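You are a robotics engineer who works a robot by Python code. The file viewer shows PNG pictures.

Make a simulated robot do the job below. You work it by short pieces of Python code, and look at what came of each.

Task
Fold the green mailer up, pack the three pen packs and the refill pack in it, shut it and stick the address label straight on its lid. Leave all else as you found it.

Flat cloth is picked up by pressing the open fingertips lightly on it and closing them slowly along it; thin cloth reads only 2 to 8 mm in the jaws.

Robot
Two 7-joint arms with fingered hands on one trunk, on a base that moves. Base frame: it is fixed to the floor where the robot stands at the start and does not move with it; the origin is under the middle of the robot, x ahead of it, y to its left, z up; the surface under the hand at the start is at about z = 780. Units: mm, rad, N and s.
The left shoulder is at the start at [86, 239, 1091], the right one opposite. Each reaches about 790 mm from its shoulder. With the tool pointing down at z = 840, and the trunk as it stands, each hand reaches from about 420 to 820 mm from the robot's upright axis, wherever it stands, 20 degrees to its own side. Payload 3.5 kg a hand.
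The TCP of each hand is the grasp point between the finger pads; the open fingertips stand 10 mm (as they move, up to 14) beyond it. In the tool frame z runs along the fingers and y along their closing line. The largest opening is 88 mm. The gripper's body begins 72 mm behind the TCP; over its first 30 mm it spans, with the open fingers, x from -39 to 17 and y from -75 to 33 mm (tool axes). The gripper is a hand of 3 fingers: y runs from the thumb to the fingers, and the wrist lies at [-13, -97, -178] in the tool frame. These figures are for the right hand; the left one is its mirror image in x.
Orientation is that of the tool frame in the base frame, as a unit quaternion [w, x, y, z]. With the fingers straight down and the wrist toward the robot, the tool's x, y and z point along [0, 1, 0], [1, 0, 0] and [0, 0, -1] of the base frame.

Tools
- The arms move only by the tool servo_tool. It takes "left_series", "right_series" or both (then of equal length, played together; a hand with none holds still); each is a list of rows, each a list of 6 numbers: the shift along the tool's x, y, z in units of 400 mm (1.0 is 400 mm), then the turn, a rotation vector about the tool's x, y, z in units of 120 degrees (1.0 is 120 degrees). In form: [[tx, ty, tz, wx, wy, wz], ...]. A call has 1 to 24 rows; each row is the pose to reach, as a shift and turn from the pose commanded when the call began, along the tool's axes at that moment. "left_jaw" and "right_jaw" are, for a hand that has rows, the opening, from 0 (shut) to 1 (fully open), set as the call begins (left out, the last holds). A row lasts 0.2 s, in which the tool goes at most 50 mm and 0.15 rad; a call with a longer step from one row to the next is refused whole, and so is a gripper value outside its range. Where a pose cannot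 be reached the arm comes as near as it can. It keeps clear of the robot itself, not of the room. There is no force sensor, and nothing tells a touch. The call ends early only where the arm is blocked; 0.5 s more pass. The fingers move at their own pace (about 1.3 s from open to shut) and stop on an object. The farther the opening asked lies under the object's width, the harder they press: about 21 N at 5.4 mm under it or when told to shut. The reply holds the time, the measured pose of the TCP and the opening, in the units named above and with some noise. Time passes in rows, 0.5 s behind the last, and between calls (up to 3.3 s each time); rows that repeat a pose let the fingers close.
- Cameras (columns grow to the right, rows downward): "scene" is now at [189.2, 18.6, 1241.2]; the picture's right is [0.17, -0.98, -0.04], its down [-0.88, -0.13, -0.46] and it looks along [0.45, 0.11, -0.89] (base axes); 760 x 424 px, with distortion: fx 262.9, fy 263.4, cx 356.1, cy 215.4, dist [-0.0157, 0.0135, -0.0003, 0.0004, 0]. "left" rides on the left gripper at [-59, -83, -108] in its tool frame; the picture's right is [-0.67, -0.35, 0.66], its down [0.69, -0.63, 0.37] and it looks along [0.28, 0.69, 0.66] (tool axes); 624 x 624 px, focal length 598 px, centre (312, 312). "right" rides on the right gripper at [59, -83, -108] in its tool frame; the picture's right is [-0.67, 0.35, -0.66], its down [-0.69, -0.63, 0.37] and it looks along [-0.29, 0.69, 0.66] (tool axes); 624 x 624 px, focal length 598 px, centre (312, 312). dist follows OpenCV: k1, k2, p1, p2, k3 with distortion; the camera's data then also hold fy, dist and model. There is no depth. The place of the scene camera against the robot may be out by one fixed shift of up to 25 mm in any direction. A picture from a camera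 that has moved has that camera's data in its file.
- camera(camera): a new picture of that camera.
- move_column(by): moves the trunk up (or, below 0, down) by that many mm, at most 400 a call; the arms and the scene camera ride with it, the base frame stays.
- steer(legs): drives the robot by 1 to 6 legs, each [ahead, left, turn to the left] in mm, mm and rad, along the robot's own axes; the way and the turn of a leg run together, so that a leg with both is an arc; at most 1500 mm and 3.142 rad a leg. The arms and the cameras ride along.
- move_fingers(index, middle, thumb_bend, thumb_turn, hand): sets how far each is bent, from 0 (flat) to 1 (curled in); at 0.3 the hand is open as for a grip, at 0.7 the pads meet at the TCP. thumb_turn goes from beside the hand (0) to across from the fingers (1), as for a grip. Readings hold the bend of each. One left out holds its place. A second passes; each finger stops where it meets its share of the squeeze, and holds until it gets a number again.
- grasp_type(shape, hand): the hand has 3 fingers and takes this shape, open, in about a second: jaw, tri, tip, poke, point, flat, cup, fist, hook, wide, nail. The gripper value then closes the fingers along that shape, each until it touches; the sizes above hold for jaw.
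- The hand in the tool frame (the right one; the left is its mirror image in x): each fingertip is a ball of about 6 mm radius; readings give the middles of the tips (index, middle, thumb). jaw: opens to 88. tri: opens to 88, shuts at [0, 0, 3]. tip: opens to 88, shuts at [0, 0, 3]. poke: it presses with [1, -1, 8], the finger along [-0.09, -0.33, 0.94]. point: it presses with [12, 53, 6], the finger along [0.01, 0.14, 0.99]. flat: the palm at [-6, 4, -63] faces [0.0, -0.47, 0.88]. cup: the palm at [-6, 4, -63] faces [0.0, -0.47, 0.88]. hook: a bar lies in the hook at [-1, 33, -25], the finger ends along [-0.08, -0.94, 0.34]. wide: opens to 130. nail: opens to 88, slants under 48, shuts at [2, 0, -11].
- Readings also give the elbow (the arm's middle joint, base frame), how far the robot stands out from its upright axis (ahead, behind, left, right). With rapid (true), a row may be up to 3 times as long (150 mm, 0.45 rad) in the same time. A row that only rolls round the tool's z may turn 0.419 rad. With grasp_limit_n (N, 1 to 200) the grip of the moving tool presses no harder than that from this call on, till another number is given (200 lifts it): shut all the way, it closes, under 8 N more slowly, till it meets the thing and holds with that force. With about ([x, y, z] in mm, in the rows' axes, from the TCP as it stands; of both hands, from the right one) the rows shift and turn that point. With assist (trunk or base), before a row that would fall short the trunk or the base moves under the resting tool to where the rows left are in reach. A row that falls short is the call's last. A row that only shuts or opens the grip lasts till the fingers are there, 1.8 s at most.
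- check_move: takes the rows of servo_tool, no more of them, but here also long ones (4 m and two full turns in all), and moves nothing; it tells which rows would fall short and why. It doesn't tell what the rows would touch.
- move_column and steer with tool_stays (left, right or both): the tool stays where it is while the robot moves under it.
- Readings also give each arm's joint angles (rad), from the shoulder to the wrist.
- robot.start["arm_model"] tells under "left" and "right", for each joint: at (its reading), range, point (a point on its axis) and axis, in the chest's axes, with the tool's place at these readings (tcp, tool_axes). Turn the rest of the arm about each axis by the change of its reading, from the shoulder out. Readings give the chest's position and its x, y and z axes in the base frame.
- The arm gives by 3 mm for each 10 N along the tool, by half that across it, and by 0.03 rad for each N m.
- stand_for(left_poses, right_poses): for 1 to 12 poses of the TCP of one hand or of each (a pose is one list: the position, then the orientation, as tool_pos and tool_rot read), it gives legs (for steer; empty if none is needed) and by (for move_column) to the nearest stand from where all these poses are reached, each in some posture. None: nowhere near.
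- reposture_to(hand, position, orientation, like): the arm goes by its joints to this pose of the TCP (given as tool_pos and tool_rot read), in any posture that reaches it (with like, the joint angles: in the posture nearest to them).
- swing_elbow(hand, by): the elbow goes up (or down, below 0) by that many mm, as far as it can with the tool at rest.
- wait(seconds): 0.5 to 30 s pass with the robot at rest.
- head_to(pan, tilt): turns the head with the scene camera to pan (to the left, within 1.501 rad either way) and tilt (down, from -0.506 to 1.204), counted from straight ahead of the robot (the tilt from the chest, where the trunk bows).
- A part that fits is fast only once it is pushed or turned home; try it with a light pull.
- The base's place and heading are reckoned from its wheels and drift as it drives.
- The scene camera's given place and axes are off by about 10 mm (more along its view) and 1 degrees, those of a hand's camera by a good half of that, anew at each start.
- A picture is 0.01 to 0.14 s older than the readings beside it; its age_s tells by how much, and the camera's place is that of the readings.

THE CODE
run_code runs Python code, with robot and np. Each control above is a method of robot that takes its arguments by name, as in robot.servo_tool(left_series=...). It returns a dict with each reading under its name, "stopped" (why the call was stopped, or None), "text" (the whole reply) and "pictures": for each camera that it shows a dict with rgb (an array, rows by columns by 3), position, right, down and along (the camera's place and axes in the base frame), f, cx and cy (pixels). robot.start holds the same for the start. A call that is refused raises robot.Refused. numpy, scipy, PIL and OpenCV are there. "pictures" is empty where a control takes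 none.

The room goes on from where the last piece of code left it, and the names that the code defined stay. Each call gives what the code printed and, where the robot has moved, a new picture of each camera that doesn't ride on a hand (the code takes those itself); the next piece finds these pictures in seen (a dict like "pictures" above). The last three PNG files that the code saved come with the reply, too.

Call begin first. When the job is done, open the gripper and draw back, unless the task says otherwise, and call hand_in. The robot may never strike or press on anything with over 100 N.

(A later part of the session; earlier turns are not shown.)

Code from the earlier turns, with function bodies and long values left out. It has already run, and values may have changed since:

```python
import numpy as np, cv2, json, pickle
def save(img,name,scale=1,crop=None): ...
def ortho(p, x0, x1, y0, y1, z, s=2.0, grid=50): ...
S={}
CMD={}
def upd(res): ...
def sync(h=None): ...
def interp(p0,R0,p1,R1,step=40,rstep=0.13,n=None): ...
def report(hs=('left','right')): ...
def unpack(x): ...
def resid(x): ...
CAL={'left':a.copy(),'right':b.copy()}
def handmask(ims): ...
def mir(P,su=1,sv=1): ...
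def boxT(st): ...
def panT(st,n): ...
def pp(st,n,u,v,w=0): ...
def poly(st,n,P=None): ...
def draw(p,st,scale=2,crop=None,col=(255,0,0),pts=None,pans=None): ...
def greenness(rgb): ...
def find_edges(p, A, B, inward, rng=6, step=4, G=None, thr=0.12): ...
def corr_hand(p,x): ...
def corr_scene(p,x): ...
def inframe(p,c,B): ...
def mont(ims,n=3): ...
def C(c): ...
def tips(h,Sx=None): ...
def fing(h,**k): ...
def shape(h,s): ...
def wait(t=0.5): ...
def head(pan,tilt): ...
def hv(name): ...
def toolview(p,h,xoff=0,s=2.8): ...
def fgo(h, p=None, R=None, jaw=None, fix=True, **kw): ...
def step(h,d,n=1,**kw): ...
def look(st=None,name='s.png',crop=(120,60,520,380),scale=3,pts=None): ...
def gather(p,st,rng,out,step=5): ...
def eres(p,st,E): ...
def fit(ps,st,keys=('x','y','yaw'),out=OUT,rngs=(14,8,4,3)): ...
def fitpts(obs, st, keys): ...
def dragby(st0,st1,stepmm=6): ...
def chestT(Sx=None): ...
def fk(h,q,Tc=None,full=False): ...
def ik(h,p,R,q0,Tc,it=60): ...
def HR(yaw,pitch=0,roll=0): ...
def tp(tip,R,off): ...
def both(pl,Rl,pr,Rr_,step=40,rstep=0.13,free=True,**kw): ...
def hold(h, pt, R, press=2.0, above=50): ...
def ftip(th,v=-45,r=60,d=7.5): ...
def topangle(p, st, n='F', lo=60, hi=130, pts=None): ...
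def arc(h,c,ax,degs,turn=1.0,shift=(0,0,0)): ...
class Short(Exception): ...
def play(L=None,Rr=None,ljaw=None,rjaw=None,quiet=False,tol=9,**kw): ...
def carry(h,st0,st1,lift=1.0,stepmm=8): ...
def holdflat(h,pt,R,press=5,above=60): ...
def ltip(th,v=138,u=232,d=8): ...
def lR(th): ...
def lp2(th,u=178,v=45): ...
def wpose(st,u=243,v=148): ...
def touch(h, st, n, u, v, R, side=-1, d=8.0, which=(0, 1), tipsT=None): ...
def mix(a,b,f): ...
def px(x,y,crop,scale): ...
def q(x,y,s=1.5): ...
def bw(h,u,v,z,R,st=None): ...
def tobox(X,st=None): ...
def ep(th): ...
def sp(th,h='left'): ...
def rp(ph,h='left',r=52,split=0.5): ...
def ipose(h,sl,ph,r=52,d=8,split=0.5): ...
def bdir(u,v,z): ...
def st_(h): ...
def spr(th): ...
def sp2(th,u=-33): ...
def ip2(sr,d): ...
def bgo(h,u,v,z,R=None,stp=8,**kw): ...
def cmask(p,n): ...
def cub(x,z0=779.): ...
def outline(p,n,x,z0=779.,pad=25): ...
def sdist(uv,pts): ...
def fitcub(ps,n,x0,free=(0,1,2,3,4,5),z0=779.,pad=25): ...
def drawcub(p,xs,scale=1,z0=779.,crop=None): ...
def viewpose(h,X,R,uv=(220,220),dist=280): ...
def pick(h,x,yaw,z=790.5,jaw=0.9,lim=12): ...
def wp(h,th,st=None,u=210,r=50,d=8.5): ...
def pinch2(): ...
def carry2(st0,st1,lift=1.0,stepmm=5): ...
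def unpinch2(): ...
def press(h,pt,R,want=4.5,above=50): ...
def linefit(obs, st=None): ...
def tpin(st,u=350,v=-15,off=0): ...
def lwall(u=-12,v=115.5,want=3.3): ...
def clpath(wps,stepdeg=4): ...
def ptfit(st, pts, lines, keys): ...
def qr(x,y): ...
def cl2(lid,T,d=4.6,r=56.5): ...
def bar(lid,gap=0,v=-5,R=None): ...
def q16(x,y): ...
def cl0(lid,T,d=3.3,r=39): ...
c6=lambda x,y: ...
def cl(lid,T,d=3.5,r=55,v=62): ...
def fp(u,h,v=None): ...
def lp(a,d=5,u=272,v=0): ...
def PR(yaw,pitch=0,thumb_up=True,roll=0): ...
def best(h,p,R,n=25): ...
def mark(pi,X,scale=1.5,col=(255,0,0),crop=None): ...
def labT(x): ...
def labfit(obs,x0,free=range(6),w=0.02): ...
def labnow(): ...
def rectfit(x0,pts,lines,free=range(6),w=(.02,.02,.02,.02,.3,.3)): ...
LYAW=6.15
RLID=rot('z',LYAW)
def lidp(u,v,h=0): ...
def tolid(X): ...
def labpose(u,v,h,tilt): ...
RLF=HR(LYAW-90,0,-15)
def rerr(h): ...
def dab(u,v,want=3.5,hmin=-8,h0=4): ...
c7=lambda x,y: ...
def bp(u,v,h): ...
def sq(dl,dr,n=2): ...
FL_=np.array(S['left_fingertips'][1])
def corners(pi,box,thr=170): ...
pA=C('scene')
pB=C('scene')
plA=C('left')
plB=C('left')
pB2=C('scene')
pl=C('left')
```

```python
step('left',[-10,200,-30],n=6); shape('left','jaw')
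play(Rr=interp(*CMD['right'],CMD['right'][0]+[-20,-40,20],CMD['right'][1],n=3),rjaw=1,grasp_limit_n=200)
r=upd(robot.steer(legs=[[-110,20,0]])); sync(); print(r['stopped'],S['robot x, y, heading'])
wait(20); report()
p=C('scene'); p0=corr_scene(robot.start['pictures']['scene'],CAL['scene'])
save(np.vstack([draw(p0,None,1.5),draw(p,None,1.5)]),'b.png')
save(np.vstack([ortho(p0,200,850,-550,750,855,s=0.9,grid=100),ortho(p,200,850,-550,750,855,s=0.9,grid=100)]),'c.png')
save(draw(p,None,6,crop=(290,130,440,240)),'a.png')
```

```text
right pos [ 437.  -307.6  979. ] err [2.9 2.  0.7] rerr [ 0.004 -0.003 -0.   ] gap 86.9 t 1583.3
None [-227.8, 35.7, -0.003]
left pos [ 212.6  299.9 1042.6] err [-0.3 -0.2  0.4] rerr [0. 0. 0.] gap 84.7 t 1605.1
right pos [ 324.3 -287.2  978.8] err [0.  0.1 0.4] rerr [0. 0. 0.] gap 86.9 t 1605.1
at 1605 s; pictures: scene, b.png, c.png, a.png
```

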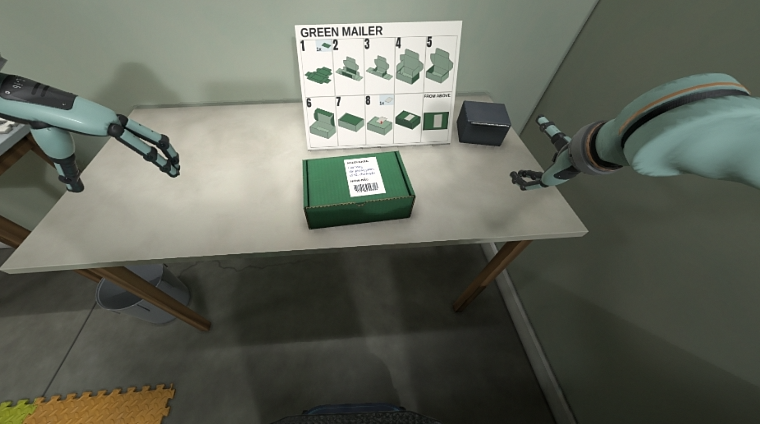

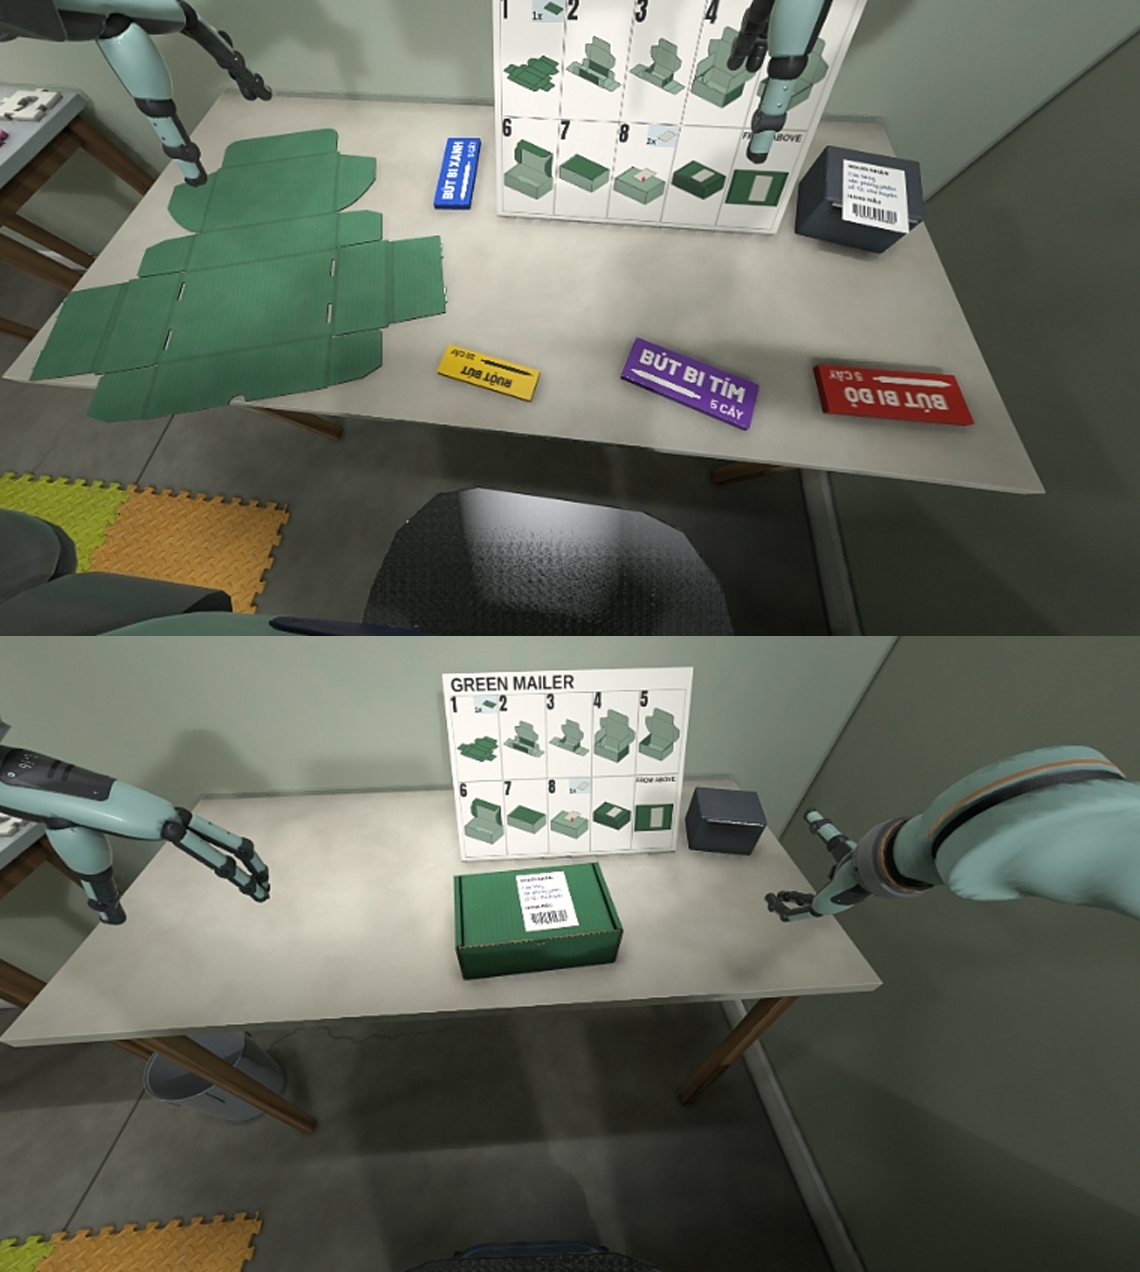

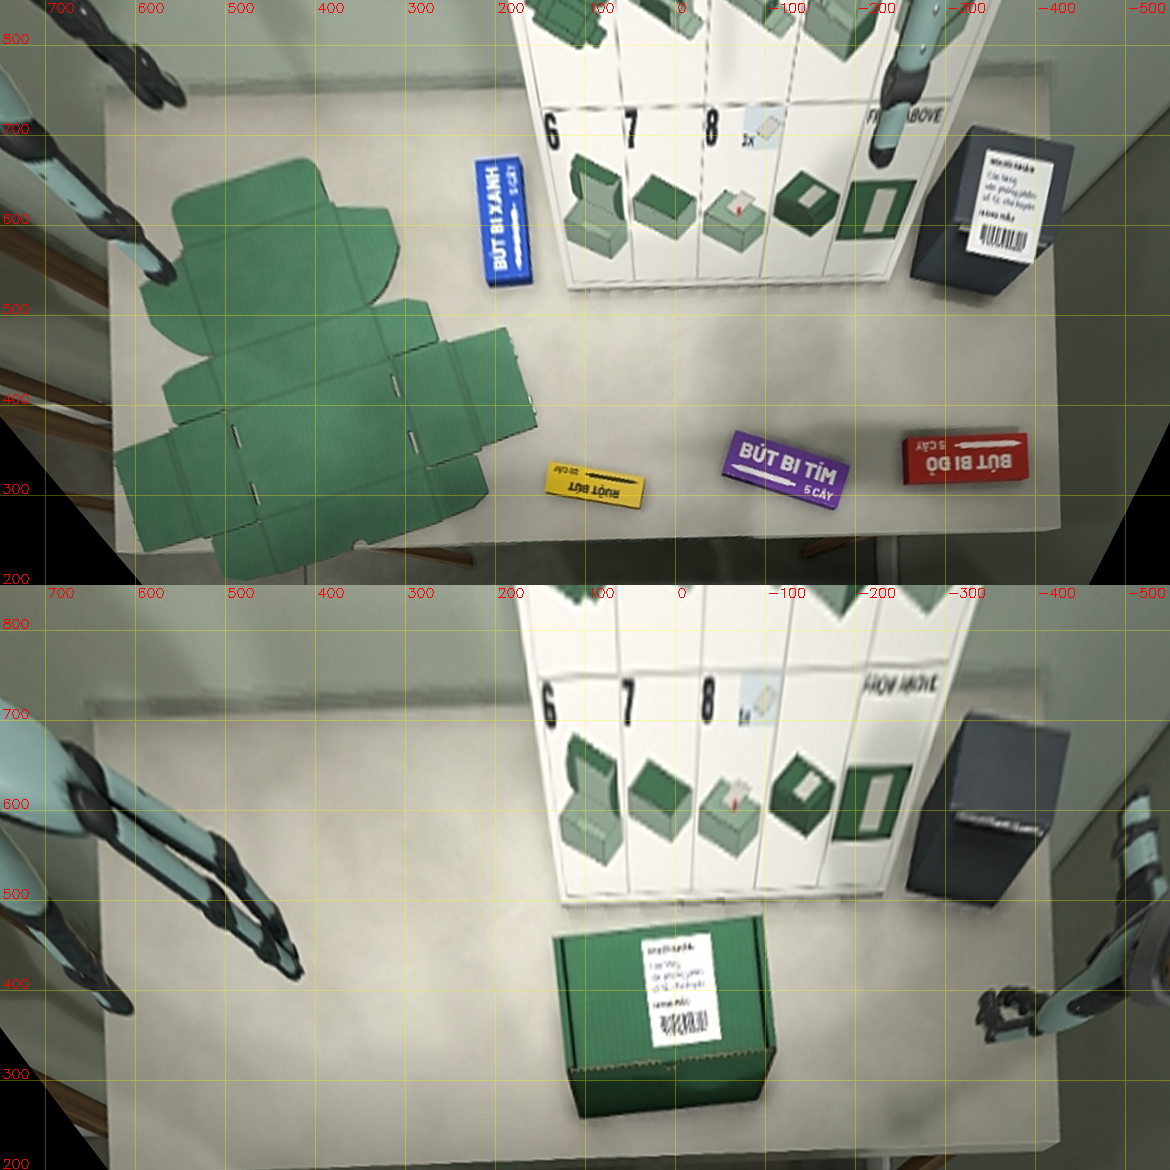

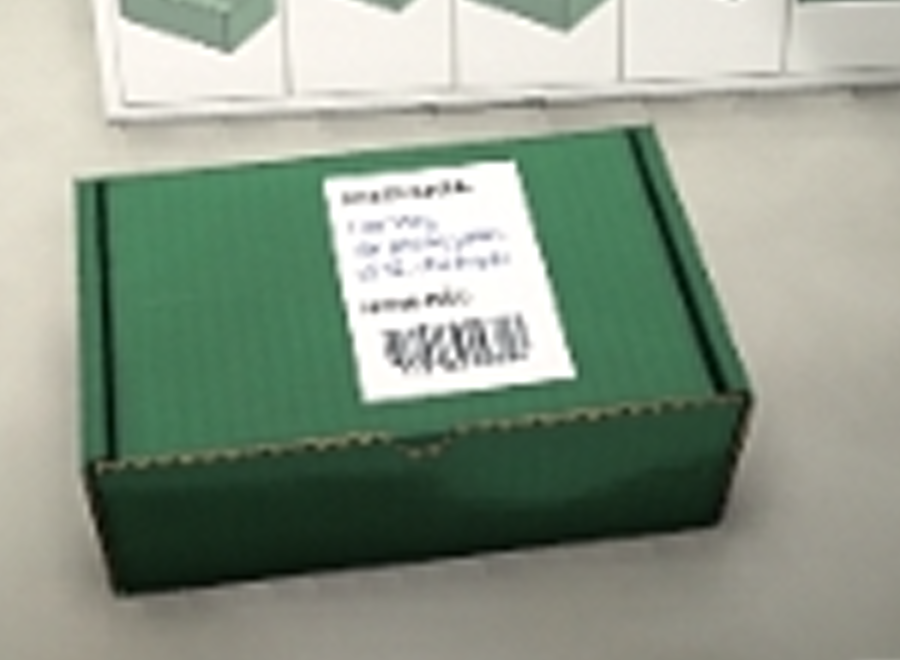

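Request:
hand_in()

```text
Handed in.
```

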